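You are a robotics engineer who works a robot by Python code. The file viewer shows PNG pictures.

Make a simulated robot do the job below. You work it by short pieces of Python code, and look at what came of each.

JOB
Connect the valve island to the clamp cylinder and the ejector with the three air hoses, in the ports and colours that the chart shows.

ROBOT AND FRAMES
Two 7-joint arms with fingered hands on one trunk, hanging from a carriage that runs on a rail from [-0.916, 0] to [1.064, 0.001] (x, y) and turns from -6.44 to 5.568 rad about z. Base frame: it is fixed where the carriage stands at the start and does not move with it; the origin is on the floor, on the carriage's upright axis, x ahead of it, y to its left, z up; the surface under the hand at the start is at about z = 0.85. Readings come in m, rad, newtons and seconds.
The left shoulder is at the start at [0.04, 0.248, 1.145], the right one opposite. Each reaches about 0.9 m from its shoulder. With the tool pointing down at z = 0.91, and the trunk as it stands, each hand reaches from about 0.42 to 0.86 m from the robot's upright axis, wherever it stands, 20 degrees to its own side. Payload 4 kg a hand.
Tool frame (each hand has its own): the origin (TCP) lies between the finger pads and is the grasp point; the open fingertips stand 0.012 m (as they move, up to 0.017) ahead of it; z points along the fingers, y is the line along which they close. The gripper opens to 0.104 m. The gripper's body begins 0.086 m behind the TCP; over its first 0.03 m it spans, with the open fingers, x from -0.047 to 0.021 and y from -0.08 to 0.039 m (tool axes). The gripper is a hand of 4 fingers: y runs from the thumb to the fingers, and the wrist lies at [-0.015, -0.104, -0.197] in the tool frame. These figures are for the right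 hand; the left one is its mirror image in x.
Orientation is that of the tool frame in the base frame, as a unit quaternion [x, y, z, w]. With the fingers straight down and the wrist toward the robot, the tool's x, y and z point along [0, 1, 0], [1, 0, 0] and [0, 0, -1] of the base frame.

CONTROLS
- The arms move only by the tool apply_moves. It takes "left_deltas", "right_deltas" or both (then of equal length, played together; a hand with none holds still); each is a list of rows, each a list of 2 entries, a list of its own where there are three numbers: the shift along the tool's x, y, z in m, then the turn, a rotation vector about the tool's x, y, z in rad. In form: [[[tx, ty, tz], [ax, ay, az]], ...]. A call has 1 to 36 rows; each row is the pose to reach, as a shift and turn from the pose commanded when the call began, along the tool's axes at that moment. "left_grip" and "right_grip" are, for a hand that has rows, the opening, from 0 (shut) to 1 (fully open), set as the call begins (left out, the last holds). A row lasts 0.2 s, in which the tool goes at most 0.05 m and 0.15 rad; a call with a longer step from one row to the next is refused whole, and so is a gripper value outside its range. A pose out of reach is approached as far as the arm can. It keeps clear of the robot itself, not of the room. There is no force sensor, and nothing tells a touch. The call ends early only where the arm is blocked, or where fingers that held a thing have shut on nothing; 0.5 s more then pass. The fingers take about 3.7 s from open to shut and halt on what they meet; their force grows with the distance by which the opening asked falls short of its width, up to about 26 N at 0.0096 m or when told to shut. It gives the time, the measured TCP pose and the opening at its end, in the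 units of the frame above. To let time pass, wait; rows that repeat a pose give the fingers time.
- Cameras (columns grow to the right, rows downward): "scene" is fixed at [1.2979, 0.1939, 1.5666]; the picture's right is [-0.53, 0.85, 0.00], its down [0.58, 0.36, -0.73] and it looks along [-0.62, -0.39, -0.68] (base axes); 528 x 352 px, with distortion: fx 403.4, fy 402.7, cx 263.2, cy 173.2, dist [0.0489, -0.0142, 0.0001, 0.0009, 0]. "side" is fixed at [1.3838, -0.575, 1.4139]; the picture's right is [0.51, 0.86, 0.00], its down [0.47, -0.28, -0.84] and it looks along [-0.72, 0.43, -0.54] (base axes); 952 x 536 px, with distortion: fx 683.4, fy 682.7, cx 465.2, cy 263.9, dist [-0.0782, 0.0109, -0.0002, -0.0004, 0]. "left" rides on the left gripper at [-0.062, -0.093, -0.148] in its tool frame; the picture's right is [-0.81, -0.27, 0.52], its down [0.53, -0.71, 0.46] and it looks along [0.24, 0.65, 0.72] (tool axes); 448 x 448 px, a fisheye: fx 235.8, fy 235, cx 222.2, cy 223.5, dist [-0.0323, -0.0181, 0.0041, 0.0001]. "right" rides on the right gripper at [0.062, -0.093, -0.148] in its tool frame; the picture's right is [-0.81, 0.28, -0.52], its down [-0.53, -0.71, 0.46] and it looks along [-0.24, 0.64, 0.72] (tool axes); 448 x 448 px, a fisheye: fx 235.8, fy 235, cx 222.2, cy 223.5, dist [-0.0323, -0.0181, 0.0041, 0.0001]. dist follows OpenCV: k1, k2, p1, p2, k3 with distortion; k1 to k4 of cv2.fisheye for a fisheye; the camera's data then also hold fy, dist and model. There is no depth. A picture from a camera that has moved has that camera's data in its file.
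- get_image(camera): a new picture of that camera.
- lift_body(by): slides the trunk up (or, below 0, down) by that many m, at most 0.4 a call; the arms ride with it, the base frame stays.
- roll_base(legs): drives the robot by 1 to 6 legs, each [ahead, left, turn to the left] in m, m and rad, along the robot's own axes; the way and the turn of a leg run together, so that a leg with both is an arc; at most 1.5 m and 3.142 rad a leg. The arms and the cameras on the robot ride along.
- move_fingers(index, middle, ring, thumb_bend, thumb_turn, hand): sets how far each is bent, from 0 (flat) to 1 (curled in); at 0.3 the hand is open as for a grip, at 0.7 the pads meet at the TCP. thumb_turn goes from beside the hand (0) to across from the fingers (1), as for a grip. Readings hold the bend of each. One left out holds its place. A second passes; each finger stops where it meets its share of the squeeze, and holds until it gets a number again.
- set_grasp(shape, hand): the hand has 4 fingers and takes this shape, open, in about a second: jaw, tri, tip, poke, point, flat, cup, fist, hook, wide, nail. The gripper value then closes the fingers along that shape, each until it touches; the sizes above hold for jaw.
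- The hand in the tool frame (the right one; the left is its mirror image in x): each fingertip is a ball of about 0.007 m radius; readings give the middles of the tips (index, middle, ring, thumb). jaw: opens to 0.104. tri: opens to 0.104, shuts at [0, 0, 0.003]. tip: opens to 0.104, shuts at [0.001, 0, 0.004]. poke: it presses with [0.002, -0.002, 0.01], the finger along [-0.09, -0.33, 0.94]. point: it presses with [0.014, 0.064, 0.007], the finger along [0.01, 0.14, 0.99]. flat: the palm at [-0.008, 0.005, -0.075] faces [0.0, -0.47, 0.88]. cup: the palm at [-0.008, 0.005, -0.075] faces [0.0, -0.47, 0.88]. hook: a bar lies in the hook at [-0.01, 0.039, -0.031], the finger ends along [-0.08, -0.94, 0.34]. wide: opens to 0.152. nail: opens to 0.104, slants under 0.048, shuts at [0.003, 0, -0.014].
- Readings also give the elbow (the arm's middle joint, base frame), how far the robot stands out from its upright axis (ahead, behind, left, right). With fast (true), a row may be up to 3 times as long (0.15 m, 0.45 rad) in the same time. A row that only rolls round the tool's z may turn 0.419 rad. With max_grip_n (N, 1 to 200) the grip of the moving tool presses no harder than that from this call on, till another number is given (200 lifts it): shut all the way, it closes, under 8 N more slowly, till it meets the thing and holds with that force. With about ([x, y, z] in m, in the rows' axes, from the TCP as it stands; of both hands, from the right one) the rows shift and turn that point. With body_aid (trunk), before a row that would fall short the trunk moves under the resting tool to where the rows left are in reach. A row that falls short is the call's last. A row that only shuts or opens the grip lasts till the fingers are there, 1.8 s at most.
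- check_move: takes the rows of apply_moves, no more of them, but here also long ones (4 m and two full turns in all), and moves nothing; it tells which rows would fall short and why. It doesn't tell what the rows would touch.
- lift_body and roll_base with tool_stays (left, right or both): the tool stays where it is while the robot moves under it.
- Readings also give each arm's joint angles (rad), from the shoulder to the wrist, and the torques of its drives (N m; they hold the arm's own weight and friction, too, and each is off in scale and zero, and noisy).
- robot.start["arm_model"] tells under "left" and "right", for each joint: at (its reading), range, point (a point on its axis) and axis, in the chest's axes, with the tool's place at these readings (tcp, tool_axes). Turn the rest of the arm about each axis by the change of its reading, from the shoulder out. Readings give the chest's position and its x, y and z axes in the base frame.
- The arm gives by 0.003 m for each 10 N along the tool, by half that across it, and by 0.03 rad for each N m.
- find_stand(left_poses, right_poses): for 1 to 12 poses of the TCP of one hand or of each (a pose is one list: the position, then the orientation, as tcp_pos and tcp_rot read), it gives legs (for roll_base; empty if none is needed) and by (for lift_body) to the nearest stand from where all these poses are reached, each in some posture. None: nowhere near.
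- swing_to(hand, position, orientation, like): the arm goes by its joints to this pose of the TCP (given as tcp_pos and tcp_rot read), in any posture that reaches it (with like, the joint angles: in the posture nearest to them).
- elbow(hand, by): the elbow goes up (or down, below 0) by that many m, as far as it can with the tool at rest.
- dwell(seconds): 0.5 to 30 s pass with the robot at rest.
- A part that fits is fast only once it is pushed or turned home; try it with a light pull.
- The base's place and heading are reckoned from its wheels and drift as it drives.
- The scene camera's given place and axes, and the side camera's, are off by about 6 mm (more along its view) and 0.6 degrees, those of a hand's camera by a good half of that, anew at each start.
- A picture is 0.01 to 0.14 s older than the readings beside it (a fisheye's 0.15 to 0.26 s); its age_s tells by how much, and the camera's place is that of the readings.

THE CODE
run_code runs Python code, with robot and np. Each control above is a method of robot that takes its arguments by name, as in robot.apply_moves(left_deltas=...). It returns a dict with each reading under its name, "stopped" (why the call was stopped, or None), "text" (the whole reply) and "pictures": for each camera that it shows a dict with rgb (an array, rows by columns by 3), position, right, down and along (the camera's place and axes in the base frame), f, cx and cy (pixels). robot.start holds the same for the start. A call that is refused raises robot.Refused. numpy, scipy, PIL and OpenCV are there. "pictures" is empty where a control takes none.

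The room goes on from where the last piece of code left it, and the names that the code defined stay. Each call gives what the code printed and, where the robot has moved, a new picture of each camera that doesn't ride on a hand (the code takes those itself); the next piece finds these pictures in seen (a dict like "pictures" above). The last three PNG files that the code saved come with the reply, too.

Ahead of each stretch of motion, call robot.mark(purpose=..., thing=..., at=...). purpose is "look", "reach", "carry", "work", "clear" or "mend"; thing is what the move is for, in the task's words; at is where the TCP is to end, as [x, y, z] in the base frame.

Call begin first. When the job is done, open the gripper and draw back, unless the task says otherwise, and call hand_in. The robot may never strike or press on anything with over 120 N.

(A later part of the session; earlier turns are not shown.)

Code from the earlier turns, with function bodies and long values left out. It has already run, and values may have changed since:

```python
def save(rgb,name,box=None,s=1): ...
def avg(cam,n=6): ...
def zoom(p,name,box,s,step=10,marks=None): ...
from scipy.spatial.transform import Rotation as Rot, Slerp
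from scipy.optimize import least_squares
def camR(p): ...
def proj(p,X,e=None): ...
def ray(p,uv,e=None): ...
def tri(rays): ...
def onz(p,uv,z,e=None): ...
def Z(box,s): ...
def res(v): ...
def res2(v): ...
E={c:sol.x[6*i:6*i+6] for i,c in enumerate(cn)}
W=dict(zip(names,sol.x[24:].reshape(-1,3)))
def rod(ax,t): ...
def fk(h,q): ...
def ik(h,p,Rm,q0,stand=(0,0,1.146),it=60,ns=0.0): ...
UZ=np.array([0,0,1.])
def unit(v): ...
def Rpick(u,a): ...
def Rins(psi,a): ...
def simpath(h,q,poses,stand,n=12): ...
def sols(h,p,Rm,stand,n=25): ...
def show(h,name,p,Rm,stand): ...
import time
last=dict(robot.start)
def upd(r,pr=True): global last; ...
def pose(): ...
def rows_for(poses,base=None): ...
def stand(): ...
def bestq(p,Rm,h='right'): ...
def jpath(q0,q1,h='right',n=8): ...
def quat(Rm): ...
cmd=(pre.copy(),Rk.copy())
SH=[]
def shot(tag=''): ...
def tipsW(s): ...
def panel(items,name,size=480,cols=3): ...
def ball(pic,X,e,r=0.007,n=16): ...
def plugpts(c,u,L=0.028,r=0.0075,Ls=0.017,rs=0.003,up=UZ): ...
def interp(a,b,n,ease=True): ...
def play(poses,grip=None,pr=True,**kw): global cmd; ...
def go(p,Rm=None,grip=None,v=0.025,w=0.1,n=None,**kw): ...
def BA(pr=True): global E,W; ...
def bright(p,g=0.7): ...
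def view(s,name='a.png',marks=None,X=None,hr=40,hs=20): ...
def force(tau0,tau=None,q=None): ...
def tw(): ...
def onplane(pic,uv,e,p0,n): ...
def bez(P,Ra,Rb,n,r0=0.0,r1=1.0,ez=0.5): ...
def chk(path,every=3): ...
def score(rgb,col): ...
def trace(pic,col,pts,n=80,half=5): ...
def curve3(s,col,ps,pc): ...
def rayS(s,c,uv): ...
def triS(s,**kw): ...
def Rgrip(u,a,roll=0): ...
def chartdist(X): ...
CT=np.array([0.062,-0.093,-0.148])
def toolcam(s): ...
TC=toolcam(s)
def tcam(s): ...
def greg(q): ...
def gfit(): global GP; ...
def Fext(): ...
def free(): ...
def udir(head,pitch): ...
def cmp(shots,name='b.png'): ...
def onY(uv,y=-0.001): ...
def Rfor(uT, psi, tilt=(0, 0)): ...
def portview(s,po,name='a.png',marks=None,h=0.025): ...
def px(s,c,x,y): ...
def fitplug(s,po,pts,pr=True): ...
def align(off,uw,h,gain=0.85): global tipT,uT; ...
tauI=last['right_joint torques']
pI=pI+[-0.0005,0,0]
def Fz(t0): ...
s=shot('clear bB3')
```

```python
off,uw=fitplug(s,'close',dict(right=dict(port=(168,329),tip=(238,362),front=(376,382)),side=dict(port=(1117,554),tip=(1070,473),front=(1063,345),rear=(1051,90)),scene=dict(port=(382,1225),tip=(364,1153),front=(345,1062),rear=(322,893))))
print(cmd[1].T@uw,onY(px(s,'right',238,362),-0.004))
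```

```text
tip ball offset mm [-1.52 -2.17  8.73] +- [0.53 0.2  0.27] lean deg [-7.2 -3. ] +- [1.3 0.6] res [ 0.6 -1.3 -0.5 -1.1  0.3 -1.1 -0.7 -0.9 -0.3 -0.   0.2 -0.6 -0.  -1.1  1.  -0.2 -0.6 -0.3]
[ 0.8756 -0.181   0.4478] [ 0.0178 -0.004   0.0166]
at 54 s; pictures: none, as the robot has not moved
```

```python
uw_=unit([np.radians(-6.5),np.radians(-3),-1]);uT=cmd[1].T@uw_;tipT=onY(px(s,'right',238,362),-0.005)
Rn=Rfor(uT,56);tipw=cmd[0]+cmd[1]@tipT-off;pn=tipw-Rn@tipT+[0,0,0.009]
print('cam at home',pn+[0,0,-0.023]+Rn@CT,'wrist',pn+Rn@[-.015,-.104,-.197])
path=interp(cmd,(pn,Rn),6)
if chk(path,0):
    r=play(path);free()
    s=shot('hover bB4');portview(s,'close',h=0.022)
```

```text
cam at home [ 0.474  -0.2909  0.9022] wrist [ 0.4469 -0.2971  1.0129]
max step 0.0004624605803709052 0.10059690555999903
every row is in reach
t 58.2 stopped None pos [0.6329, -0.3866, 0.9273] open 0.0087 bend [0.68, 1.0, 1.0, 0.64, 1.0]
 tips [[0.0008, 0.0089, 0.0035], [-0.0087, -0.0024, -0.0588], [-0.0247, -0.0037, -0.0651], [-0.0071, -0.013, 0.001]] 
 q [0.115, 0.44, -0.281, 1.609, -0.637, -0.649, 0.035] elb [0.1001, -0.3811, 1.0325] tau [11.47, 4.97, 3.61, 7.38, -0.63, 0.43, 0.09]
 err [-0.0004 -0.0008 -0.0005] [-0.0015 -0.0034 -0.001 ] chest [0.0001, 0.0005, 1.3249]
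panel 0 box (162, 218) scale 8
panel 1 box (267, 252) scale 15
panel 2 box (191, 110) scale 24
at 58 s; pictures: scene, side, a.png
```

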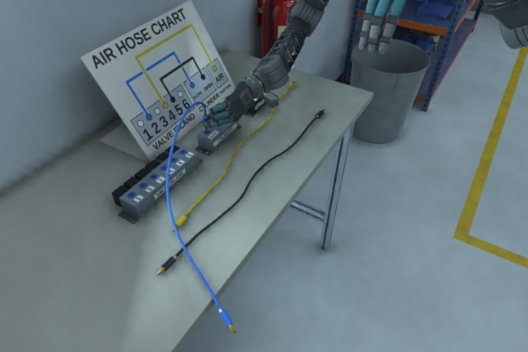

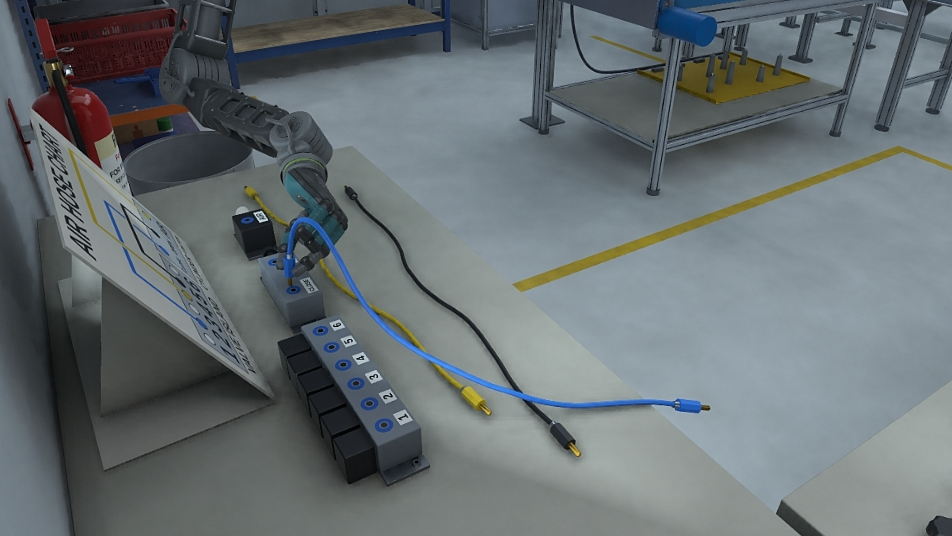

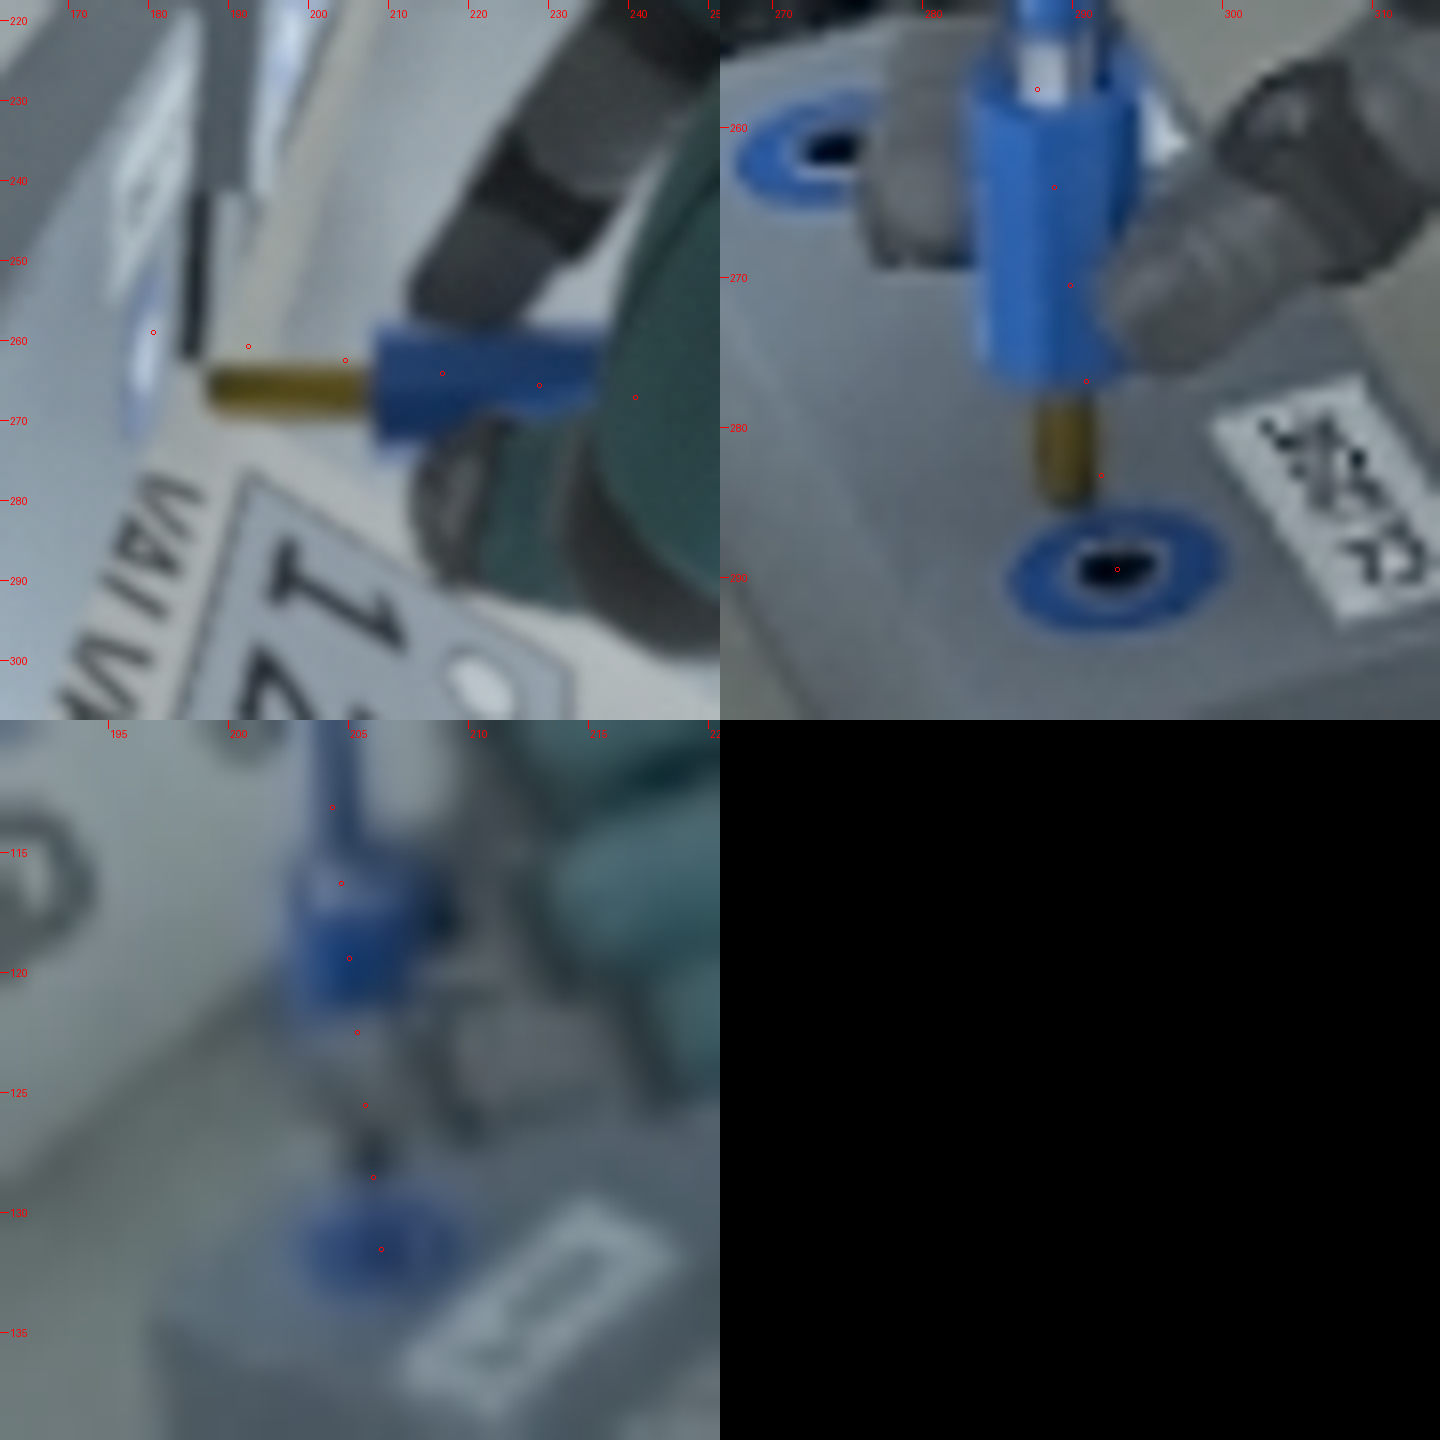

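```python
off,uw=fitplug(s,'close',dict(right=dict(port=(145,357),tip=(230,391),front=(374,396)),side=dict(port=(1117,569),tip=(1068,478),front=(1063,345),rear=(1057,80)),scene=dict(port=(382,1249),tip=(370,1168),rear=(350,895))))
print(cmd[1].T@uw)
s_b=shot('again');cmp([SH[-3],s,s_b])
```

```text
tip ball offset mm [-1.17 -2.25  9.81] +- [0.53 0.28 0.28] lean deg [-3.1 -5.3] +- [1.3 0.6] res [ 1.1 -1.2 -1.  -1.1 -0.  -1.2 -0.5 -1.2  0.4 -0.1  0.1  0.7  0.7  0.5 -0.3 -0.5]
[ 0.8279 -0.2631  0.4954]
panel 0 box (163, 222) scale 6
panel 1 box (163, 222) scale 6
panel 2 box (163, 222) scale 6
at 58 s; pictures: b.png
```

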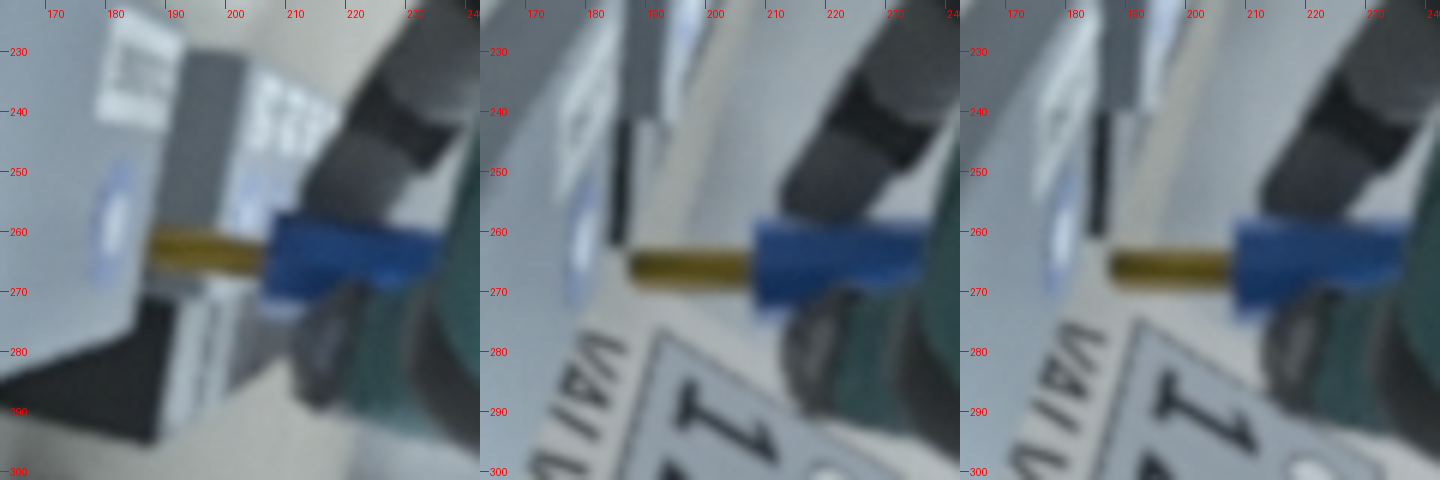

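```python
s=s_b;portview(s,'close',h=0.022)
```

```text
panel 0 box (162, 218) scale 8
panel 1 box (267, 252) scale 15
panel 2 box (191, 110) scale 24
at 58 s; pictures: a.png
```

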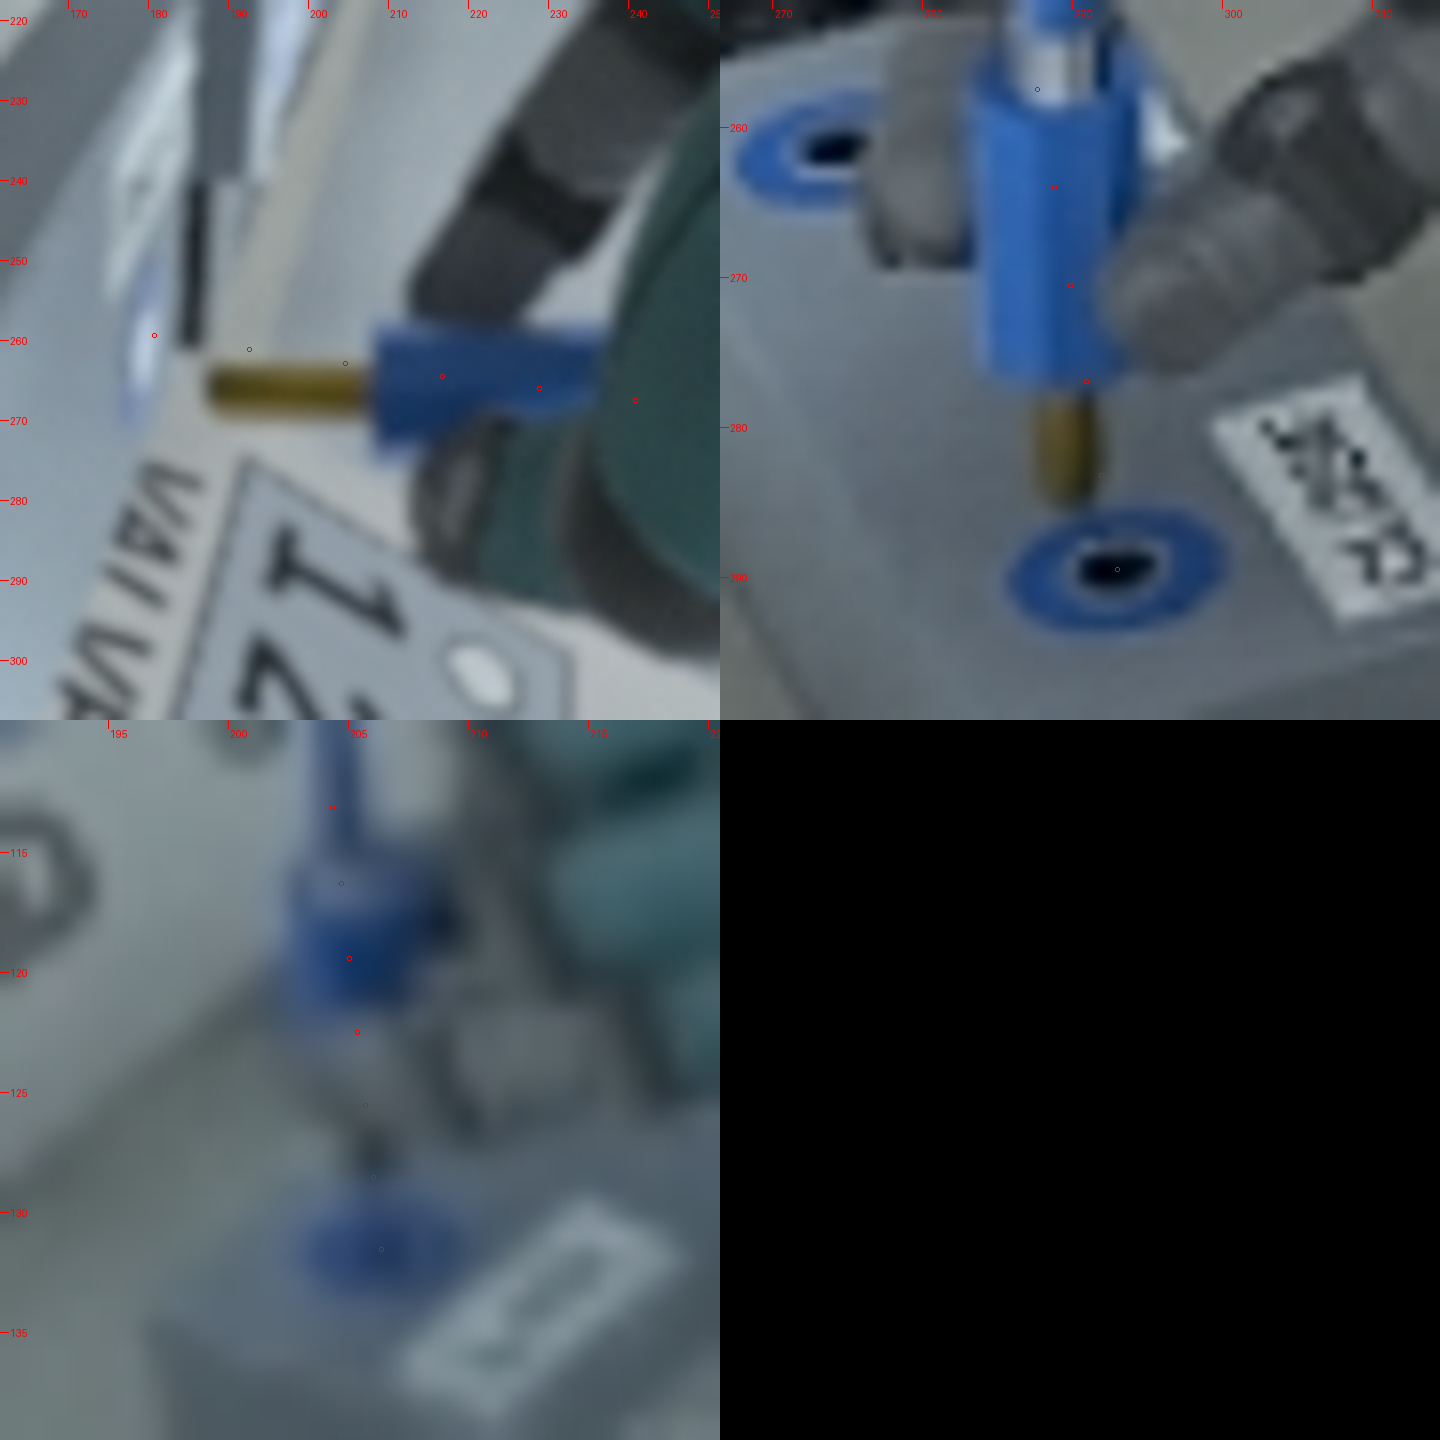

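```python
off,uw=fitplug(s,'close',dict(right=dict(port=(143,347),tip=(230,391),front=(374,396)),side=dict(port=(1117,569),tip=(1068,478),front=(1063,345),rear=(1057,80)),scene=dict(port=(382,1249),tip=(371,1168),rear=(350,895))))
def align(off,uw,h,tipT,gain=1.0):
    Rn=Rot.from_rotvec(np.cross(uw,-UZ)*gain).as_matrix()@cmd[1]
    tip=cmd[0]+cmd[1]@tipT-off+[0,0,h]
    return tip-Rn@tipT,Rn
_shot=shot
def shot(tag='',wait=0.35):
    time.sleep(wait);return _shot(tag)
tipT=onY(px(s,'right',230,391),-0.0075)
pn,Rn=align(off,uw,0.0055,tipT,1.05);print('cam at home',pn+[0,0,-0.02]+Rn@CT)
r=go(pn,Rn,n=4);free()
s=shot('mouth bB4');portview(s,'close',h=0.02)
```

```text
tip ball offset mm [-1.9  -2.53  9.87] +- [0.53 0.28 0.28] lean deg [-3.9 -5.7] +- [1.3 0.6] res [ 0.5  0.1 -1.5  0.6  0.7  0.3  0.  -0.1  0.5  0.1  0.5  0.5  0.7  0.3 -0.3 -0.5]
cam at home [ 0.4744 -0.2905  0.9   ]
t 59.6 stopped None pos [0.6339, -0.3859, 0.9247] open 0.0087 bend [0.68, 1.0, 1.0, 0.64, 1.0]
 tips [[0.0008, 0.0089, 0.0035], [-0.0087, -0.0024, -0.0588], [-0.0247, -0.0037, -0.0651], [-0.0071, -0.013, 0.001]] 
 q [0.08, 0.403, -0.222, 1.602, -0.689, -0.559, 0.148] elb [0.0918, -0.3723, 1.0267] tau [10.61, 4.57, 3.78, 7.55, -0.55, 0.52, 0.06]
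 err [ 0.0004 -0.0002  0.0007] [-0.0016 -0.0027  0.0016] chest [0.0001, 0.0006, 1.3248]
panel 0 box (163, 220) scale 8
panel 1 box (267, 253) scale 15
panel 2 box (191, 111) scale 24
at 60 s; pictures: scene, side, a.png
```

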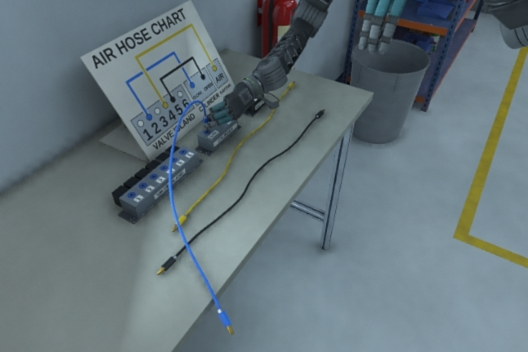

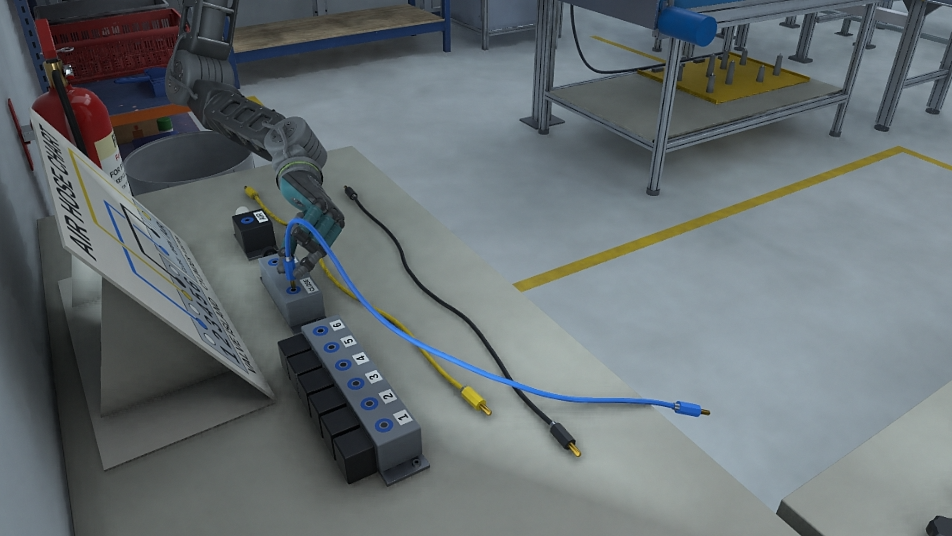

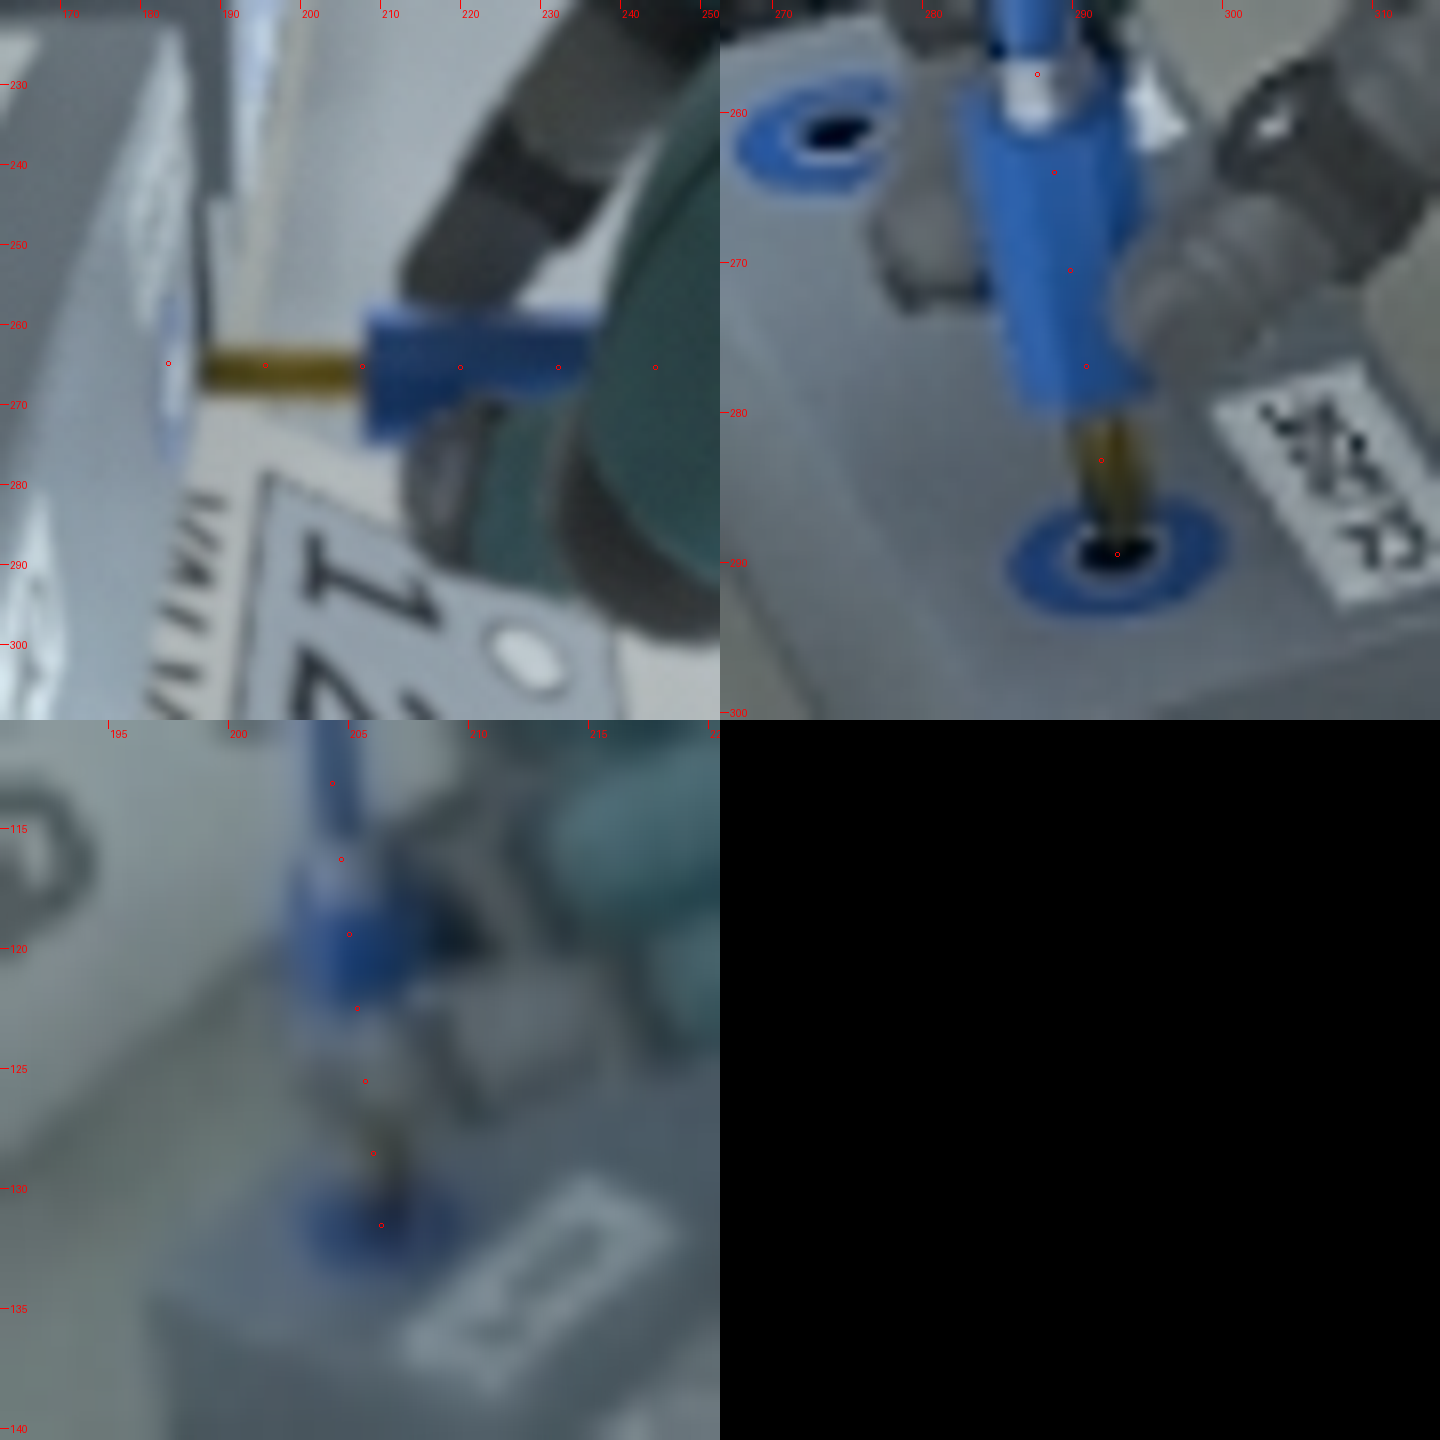

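```python
off,uw=fitplug(s,'close',dict(right=dict(port=(172,377),tip=(222,375),front=(366,378)),side=dict(port=(1117,554),tip=(1118,505),front=(1091,370),rear=(1049,103)),scene=dict(port=(382,1225),tip=(390,1188),rear=(348,895))))
robot.mark(purpose='work',thing='push the blue plug into CLOSE',at=(W['close']+[0,0,0.012]).round(3).tolist())
tauI=np.array(last['right_joint torques']);pI=cmd[0]-off
r=play([(pI+[0,0,z],cmd[1]) for z in (0.004,0.001,-0.002,-0.005,-0.0075,-0.0095)]);print(Fz(tauI))
s=shot('in bB4');view(s,X=W['close']+[0,0,0.015],hs=20,hr=30)
```

```text
tip ball offset mm [-0.33  0.66  5.45] +- [0.52 0.27 0.28] lean deg [-0.8  0.3] +- [1.3 0.6] res [ 0.4  0.2 -1.6  0.5  1.1  0.6 -0.1 -0.5  0.2  0.2  0.2  0.8  0.7  0.1 -0.1  0. ]
t 61.3 stopped None pos [0.6344, -0.3872, 0.9123] open 0.0088 bend [0.67, 1.0, 1.0, 0.64, 1.0]
 tips [[0.0008, 0.0089, 0.0035], [-0.0087, -0.0024, -0.0588], [-0.0247, -0.0037, -0.0651], [-0.0081, -0.0116, 0.0007]] 
 q [0.079, 0.377, -0.209, 1.56, -0.745, -0.522, 0.182] elb [0.0958, -0.3629, 1.0241] tau [8.35, 3.31, 3.04, 5.6, -0.12, 0.23, 0.16]
 err [ 0.0005 -0.0008  0.0032] [-0.0029 -0.0051  0.0009] chest [0.0003, 0.0005, 1.3248]
[-0.  -0.   3.9]
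panel 0 box (190, 235) scale 8
panel 1 box (271, 260) scale 12
panel 2 box (186, 107) scale 12
at 61 s; pictures: scene, side, a.png
```

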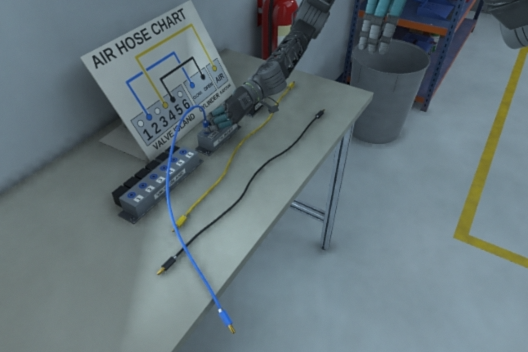

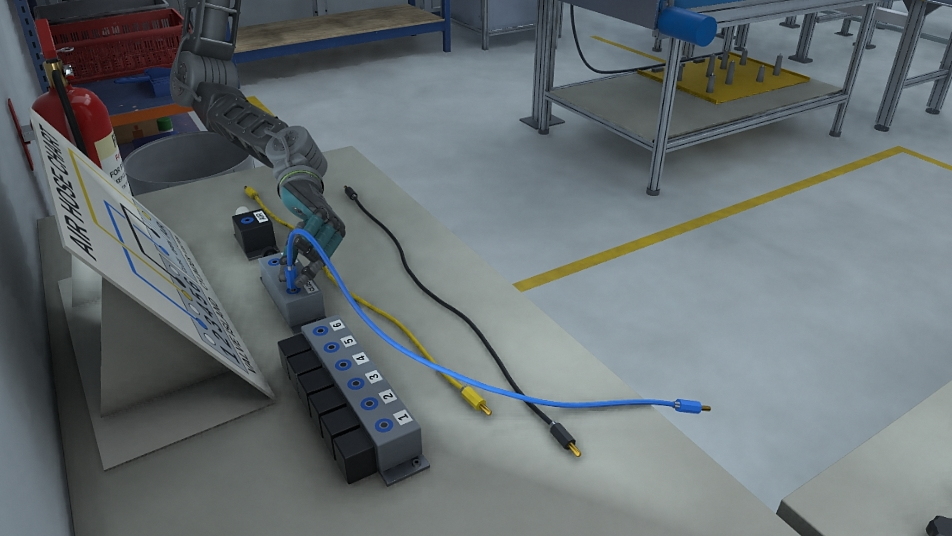

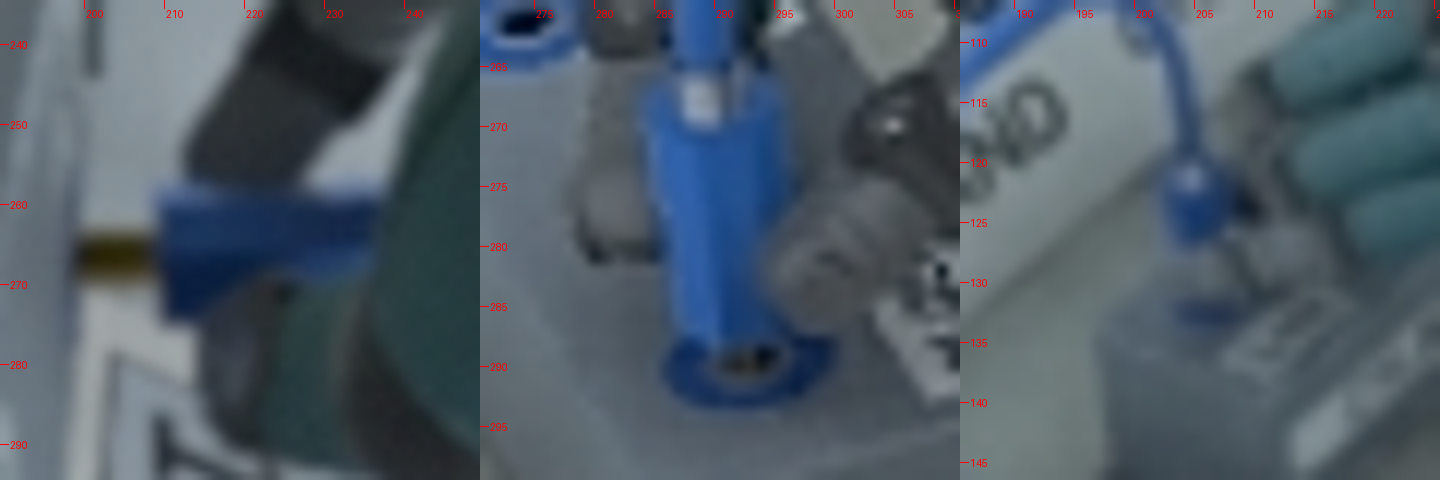

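```python
r=play([(pI+[-0.0003,0,z],cmd[1]) for z in (-0.0115,-0.0135)]);print(Fz(tauI))
s=shot('in bB4');view(s,X=W['close']+[0,0,0.015],hs=20,hr=30)
```

```text
t 62.1 stopped None pos [0.6348, -0.3871, 0.9112] open 0.0088 bend [0.67, 1.0, 1.0, 0.64, 1.0]
 tips [[0.0008, 0.0089, 0.0035], [-0.0087, -0.0024, -0.0588], [-0.0247, -0.0037, -0.0651], [-0.0081, -0.0116, 0.0007]] 
 q [0.079, 0.372, -0.206, 1.553, -0.759, -0.513, 0.19] elb [0.0915, -0.36, 1.0225] tau [5.99, 3.23, 2.68, 4.08, 0.34, -0.04, 0.24]
 err [ 0.0012 -0.0007  0.0061] [-0.0025 -0.0075  0.0021] chest [0.0003, 0.0004, 1.325]
[0.1 0.2 7.3]
panel 0 box (192, 235) scale 8
panel 1 box (271, 260) scale 12
panel 2 box (186, 107) scale 12
at 62 s; pictures: scene, side, a.png
```

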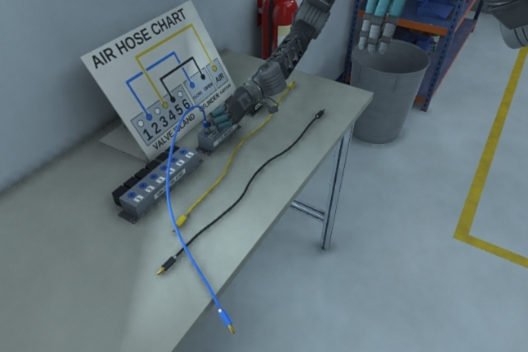

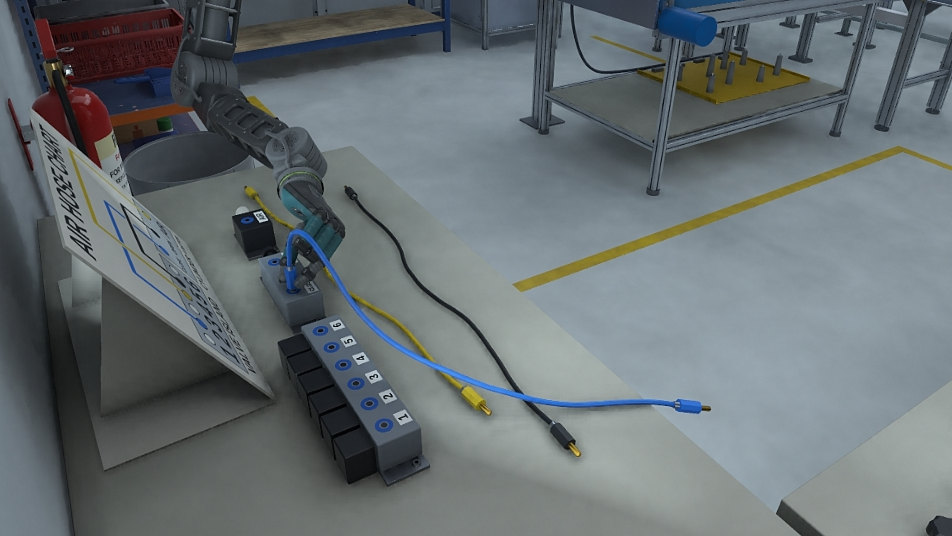

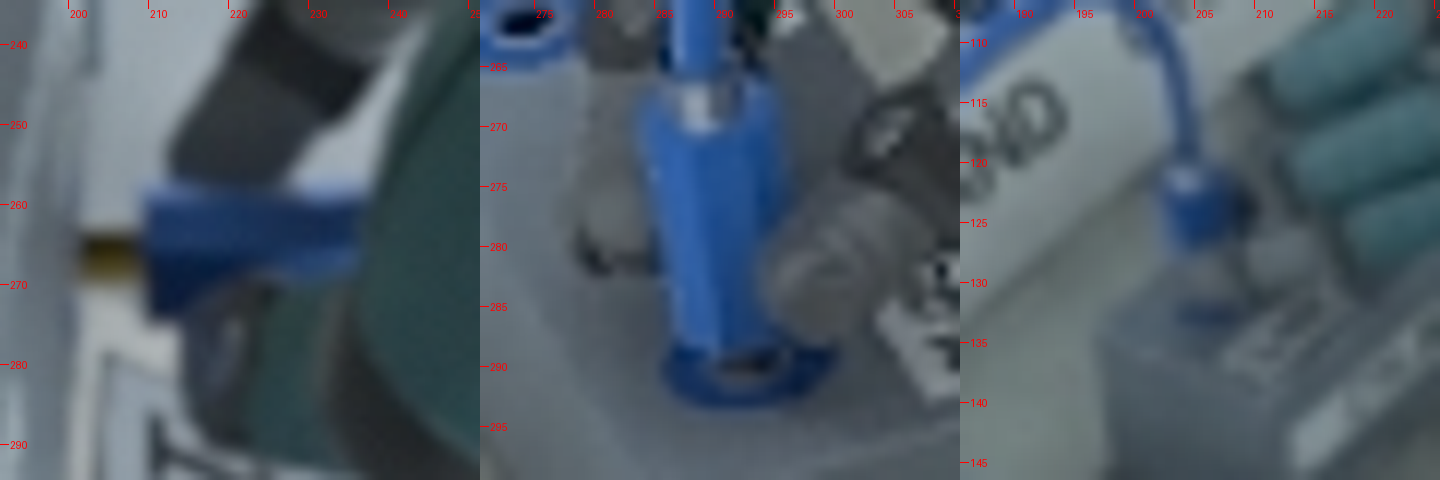

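```python
robot.mark(purpose='mend',thing='grip the blue plug at its shoulder',at=(W['close']+[0,0,0.045]).round(3).tolist())
portC=pI+cmd[1]@tipT      # the port in command coordinates
print(portC-W['close'])
uS=unit([np.cos(np.radians(36)),-0.05,np.sin(np.radians(36))]);RS=Rfor(uS,50)
PINS=np.array([0.001,-0.001,0.0035])
pS=portC+[0.001,0.0003,0.0445]-RS@PINS
r=play([(pI+[0,0,-0.008],cmd[1])]+[(pI+[0,0,-0.007],cmd[1])]*3+interp((pI+[0,0,-0.007],cmd[1]),(pS,RS),7),grip=0.21)
s=shot('shoulder bB4');portview(s,'close',h=0.025)
```

```text
[-0.0003 -0.0009 -0.0025]
t 64.7 stopped None pos [0.6367, -0.3885, 0.9434] open 0.0224 bend [0.6, 0.93, 0.95, 0.61, 1.0]
 tips [[-0.0001, 0.0183, 0.0043], [-0.009, -0.0042, -0.0472], [-0.0248, -0.0069, -0.0555], [0.0, -0.0189, 0.0035]] 
 q [0.229, 0.728, -0.438, 1.677, -0.047, -0.7, -0.194] elb [0.122, -0.4542, 1.0849] tau [11.75, 6.97, 5.62, 5.78, -0.41, 0.69, 0.12]
 err [ 0.001  -0.0001  0.0011] [-0.0018  0.0017 -0.0032] chest [0.0001, 0.0006, 1.3248]
panel 0 box (151, 214) scale 8
panel 1 box (266, 250) scale 15
panel 2 box (191, 109) scale 24
at 65 s; pictures: scene, side, a.png
```

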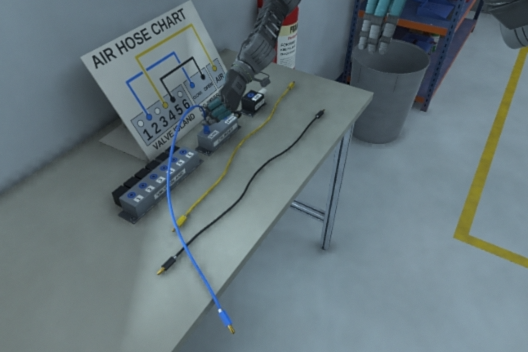

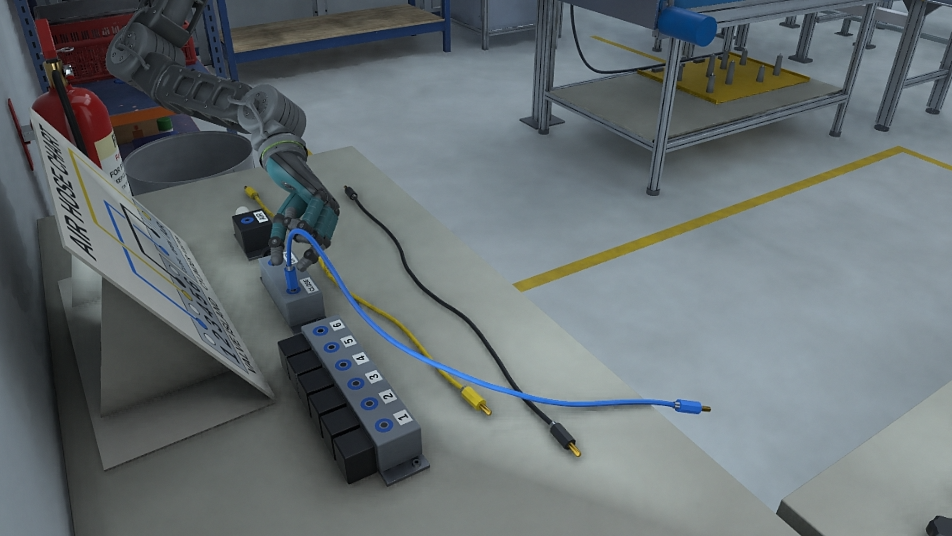

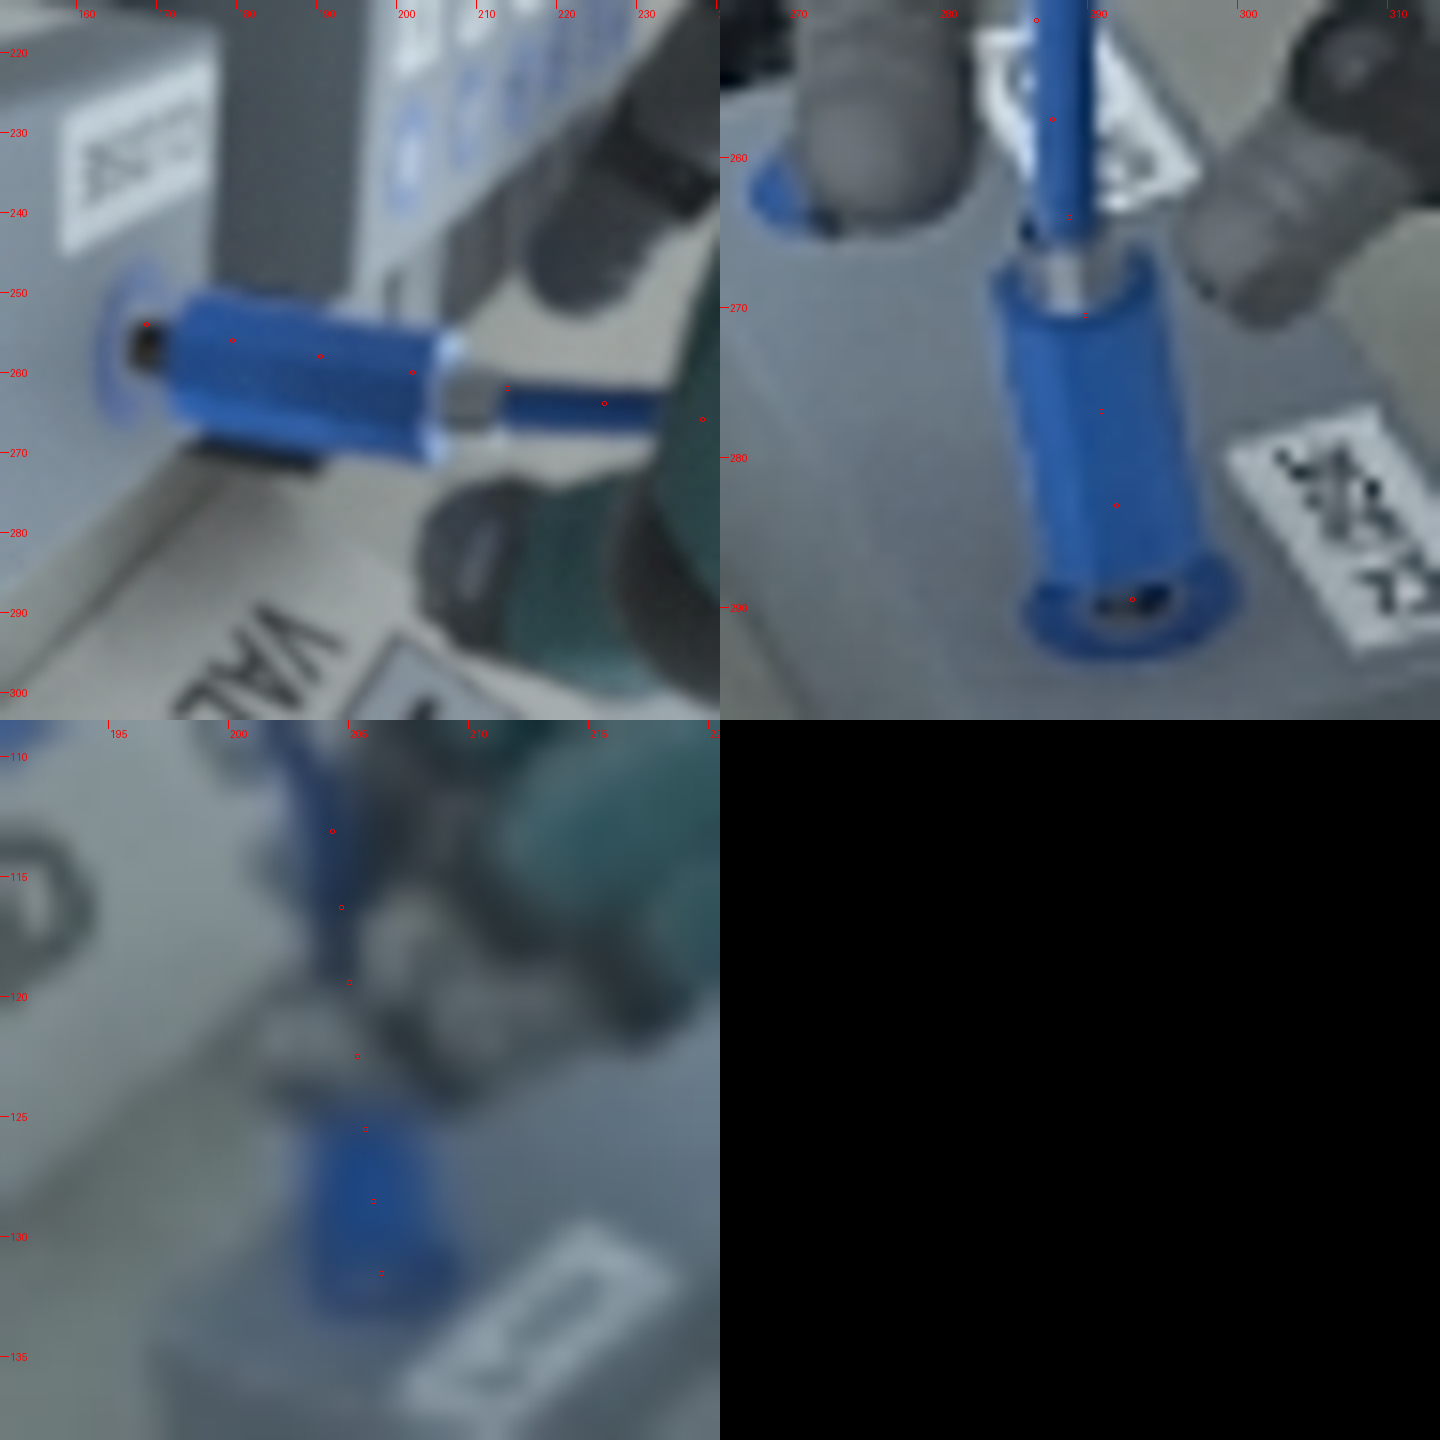

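```python
def handfit(s,world,balls,tips=None):
    # world: [(X,uv)] in the hand camera; balls: [(cam,finger,uv)] in fixed cameras -> true TCP position
    Rm=cmd[1];tips=s['tips'] if tips is None else tips
    def f(d):
        p=cmd[0]+d;r=[]
        for X,uv in world: r+=list((proj(TC,Rm.T@(X-p),E['right'])[0]-uv)/0.7)
        for c,k,uv in balls: r+=list((proj(s[c],p+Rm@tips[k],E[c])[0]-uv)/0.5)
        return np.r_[r,d/0.004]
    so=least_squares(f,np.zeros(3),x_scale=.001);print('hand offset mm',(so.x*1e3).round(1),'+-',(1e3*np.sqrt(np.diag(np.linalg.inv(so.jac.T@so.jac)))).round(1),so.fun.round(1));return so.x
dH=handfit(s,[(W['close'],px(s,'right',143,345))],[('side',3,px(s,'side',885,162)),('side',0,px(s,'side',1251,246)),('scene',0,px(s,'scene',312,1055))])
print('pinch rel port',cmd[0]+dH+cmd[1]@PINS-W['close'],onY(px(s,'right',560,409)),onY(px(s,'right',440,398)))
```

```text
hand offset mm [0.3 0.4 0. ] +- [0.7 0.4 0.4] [-0.5 -0.5  0.3  0.6 -0.4 -0.4  1.3  0.8  0.1  0.1  0. ]
pinch rel port [ 0.001  -0.0003  0.0421] [-0.0015 -0.001  -0.0003] [ 0.0075 -0.001   0.0097]
at 65 s; pictures: none, as the robot has not moved
```

```python
robot.mark(purpose='work',thing='press the blue plug home in CLOSE',at=(W['close']+[0,0,0.035]).round(3).tolist())
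free();tauI=np.array(last['right_joint torques'])
pS=cmd[0]+[-0.0009,0.0003,0]
r=play([(pS,cmd[1])],grip=0.0,max_grip_n=10)
r=play([cmd],grip=0.0) if last['right_opening']>0.008 else r
print(Fz(tauI))
s=shot('shoulder grip');view(s,X=W['close']+[0,0,0.025],hs=20,hr=40)
```

```text
t 65.8 stopped None pos [0.6338, -0.3886, 0.9454] open 0.0002 bend [0.65, 0.93, 0.95, 0.7, 1.0]
 tips [[0.001, 0.0081, 0.0046], [-0.009, -0.0042, -0.0472], [-0.0248, -0.0069, -0.0555], [-0.0006, -0.0102, 0.004]] 
 q [0.225, 0.73, -0.436, 1.686, -0.049, -0.703, -0.192] elb [0.1207, -0.4558, 1.087] tau [11.13, 7.91, 5.85, 5.54, -0.37, 0.52, 0.07]
 err [-0.001  -0.0005  0.0031] [-0.0018  0.0017 -0.0032] chest [0.0, 0.0006, 1.3249]
[ 0.9  0.6 -0. ]
panel 0 box (154, 219) scale 6
panel 1 box (270, 254) scale 12
panel 2 box (186, 104) scale 12
at 66 s; pictures: scene, side, a.png
```

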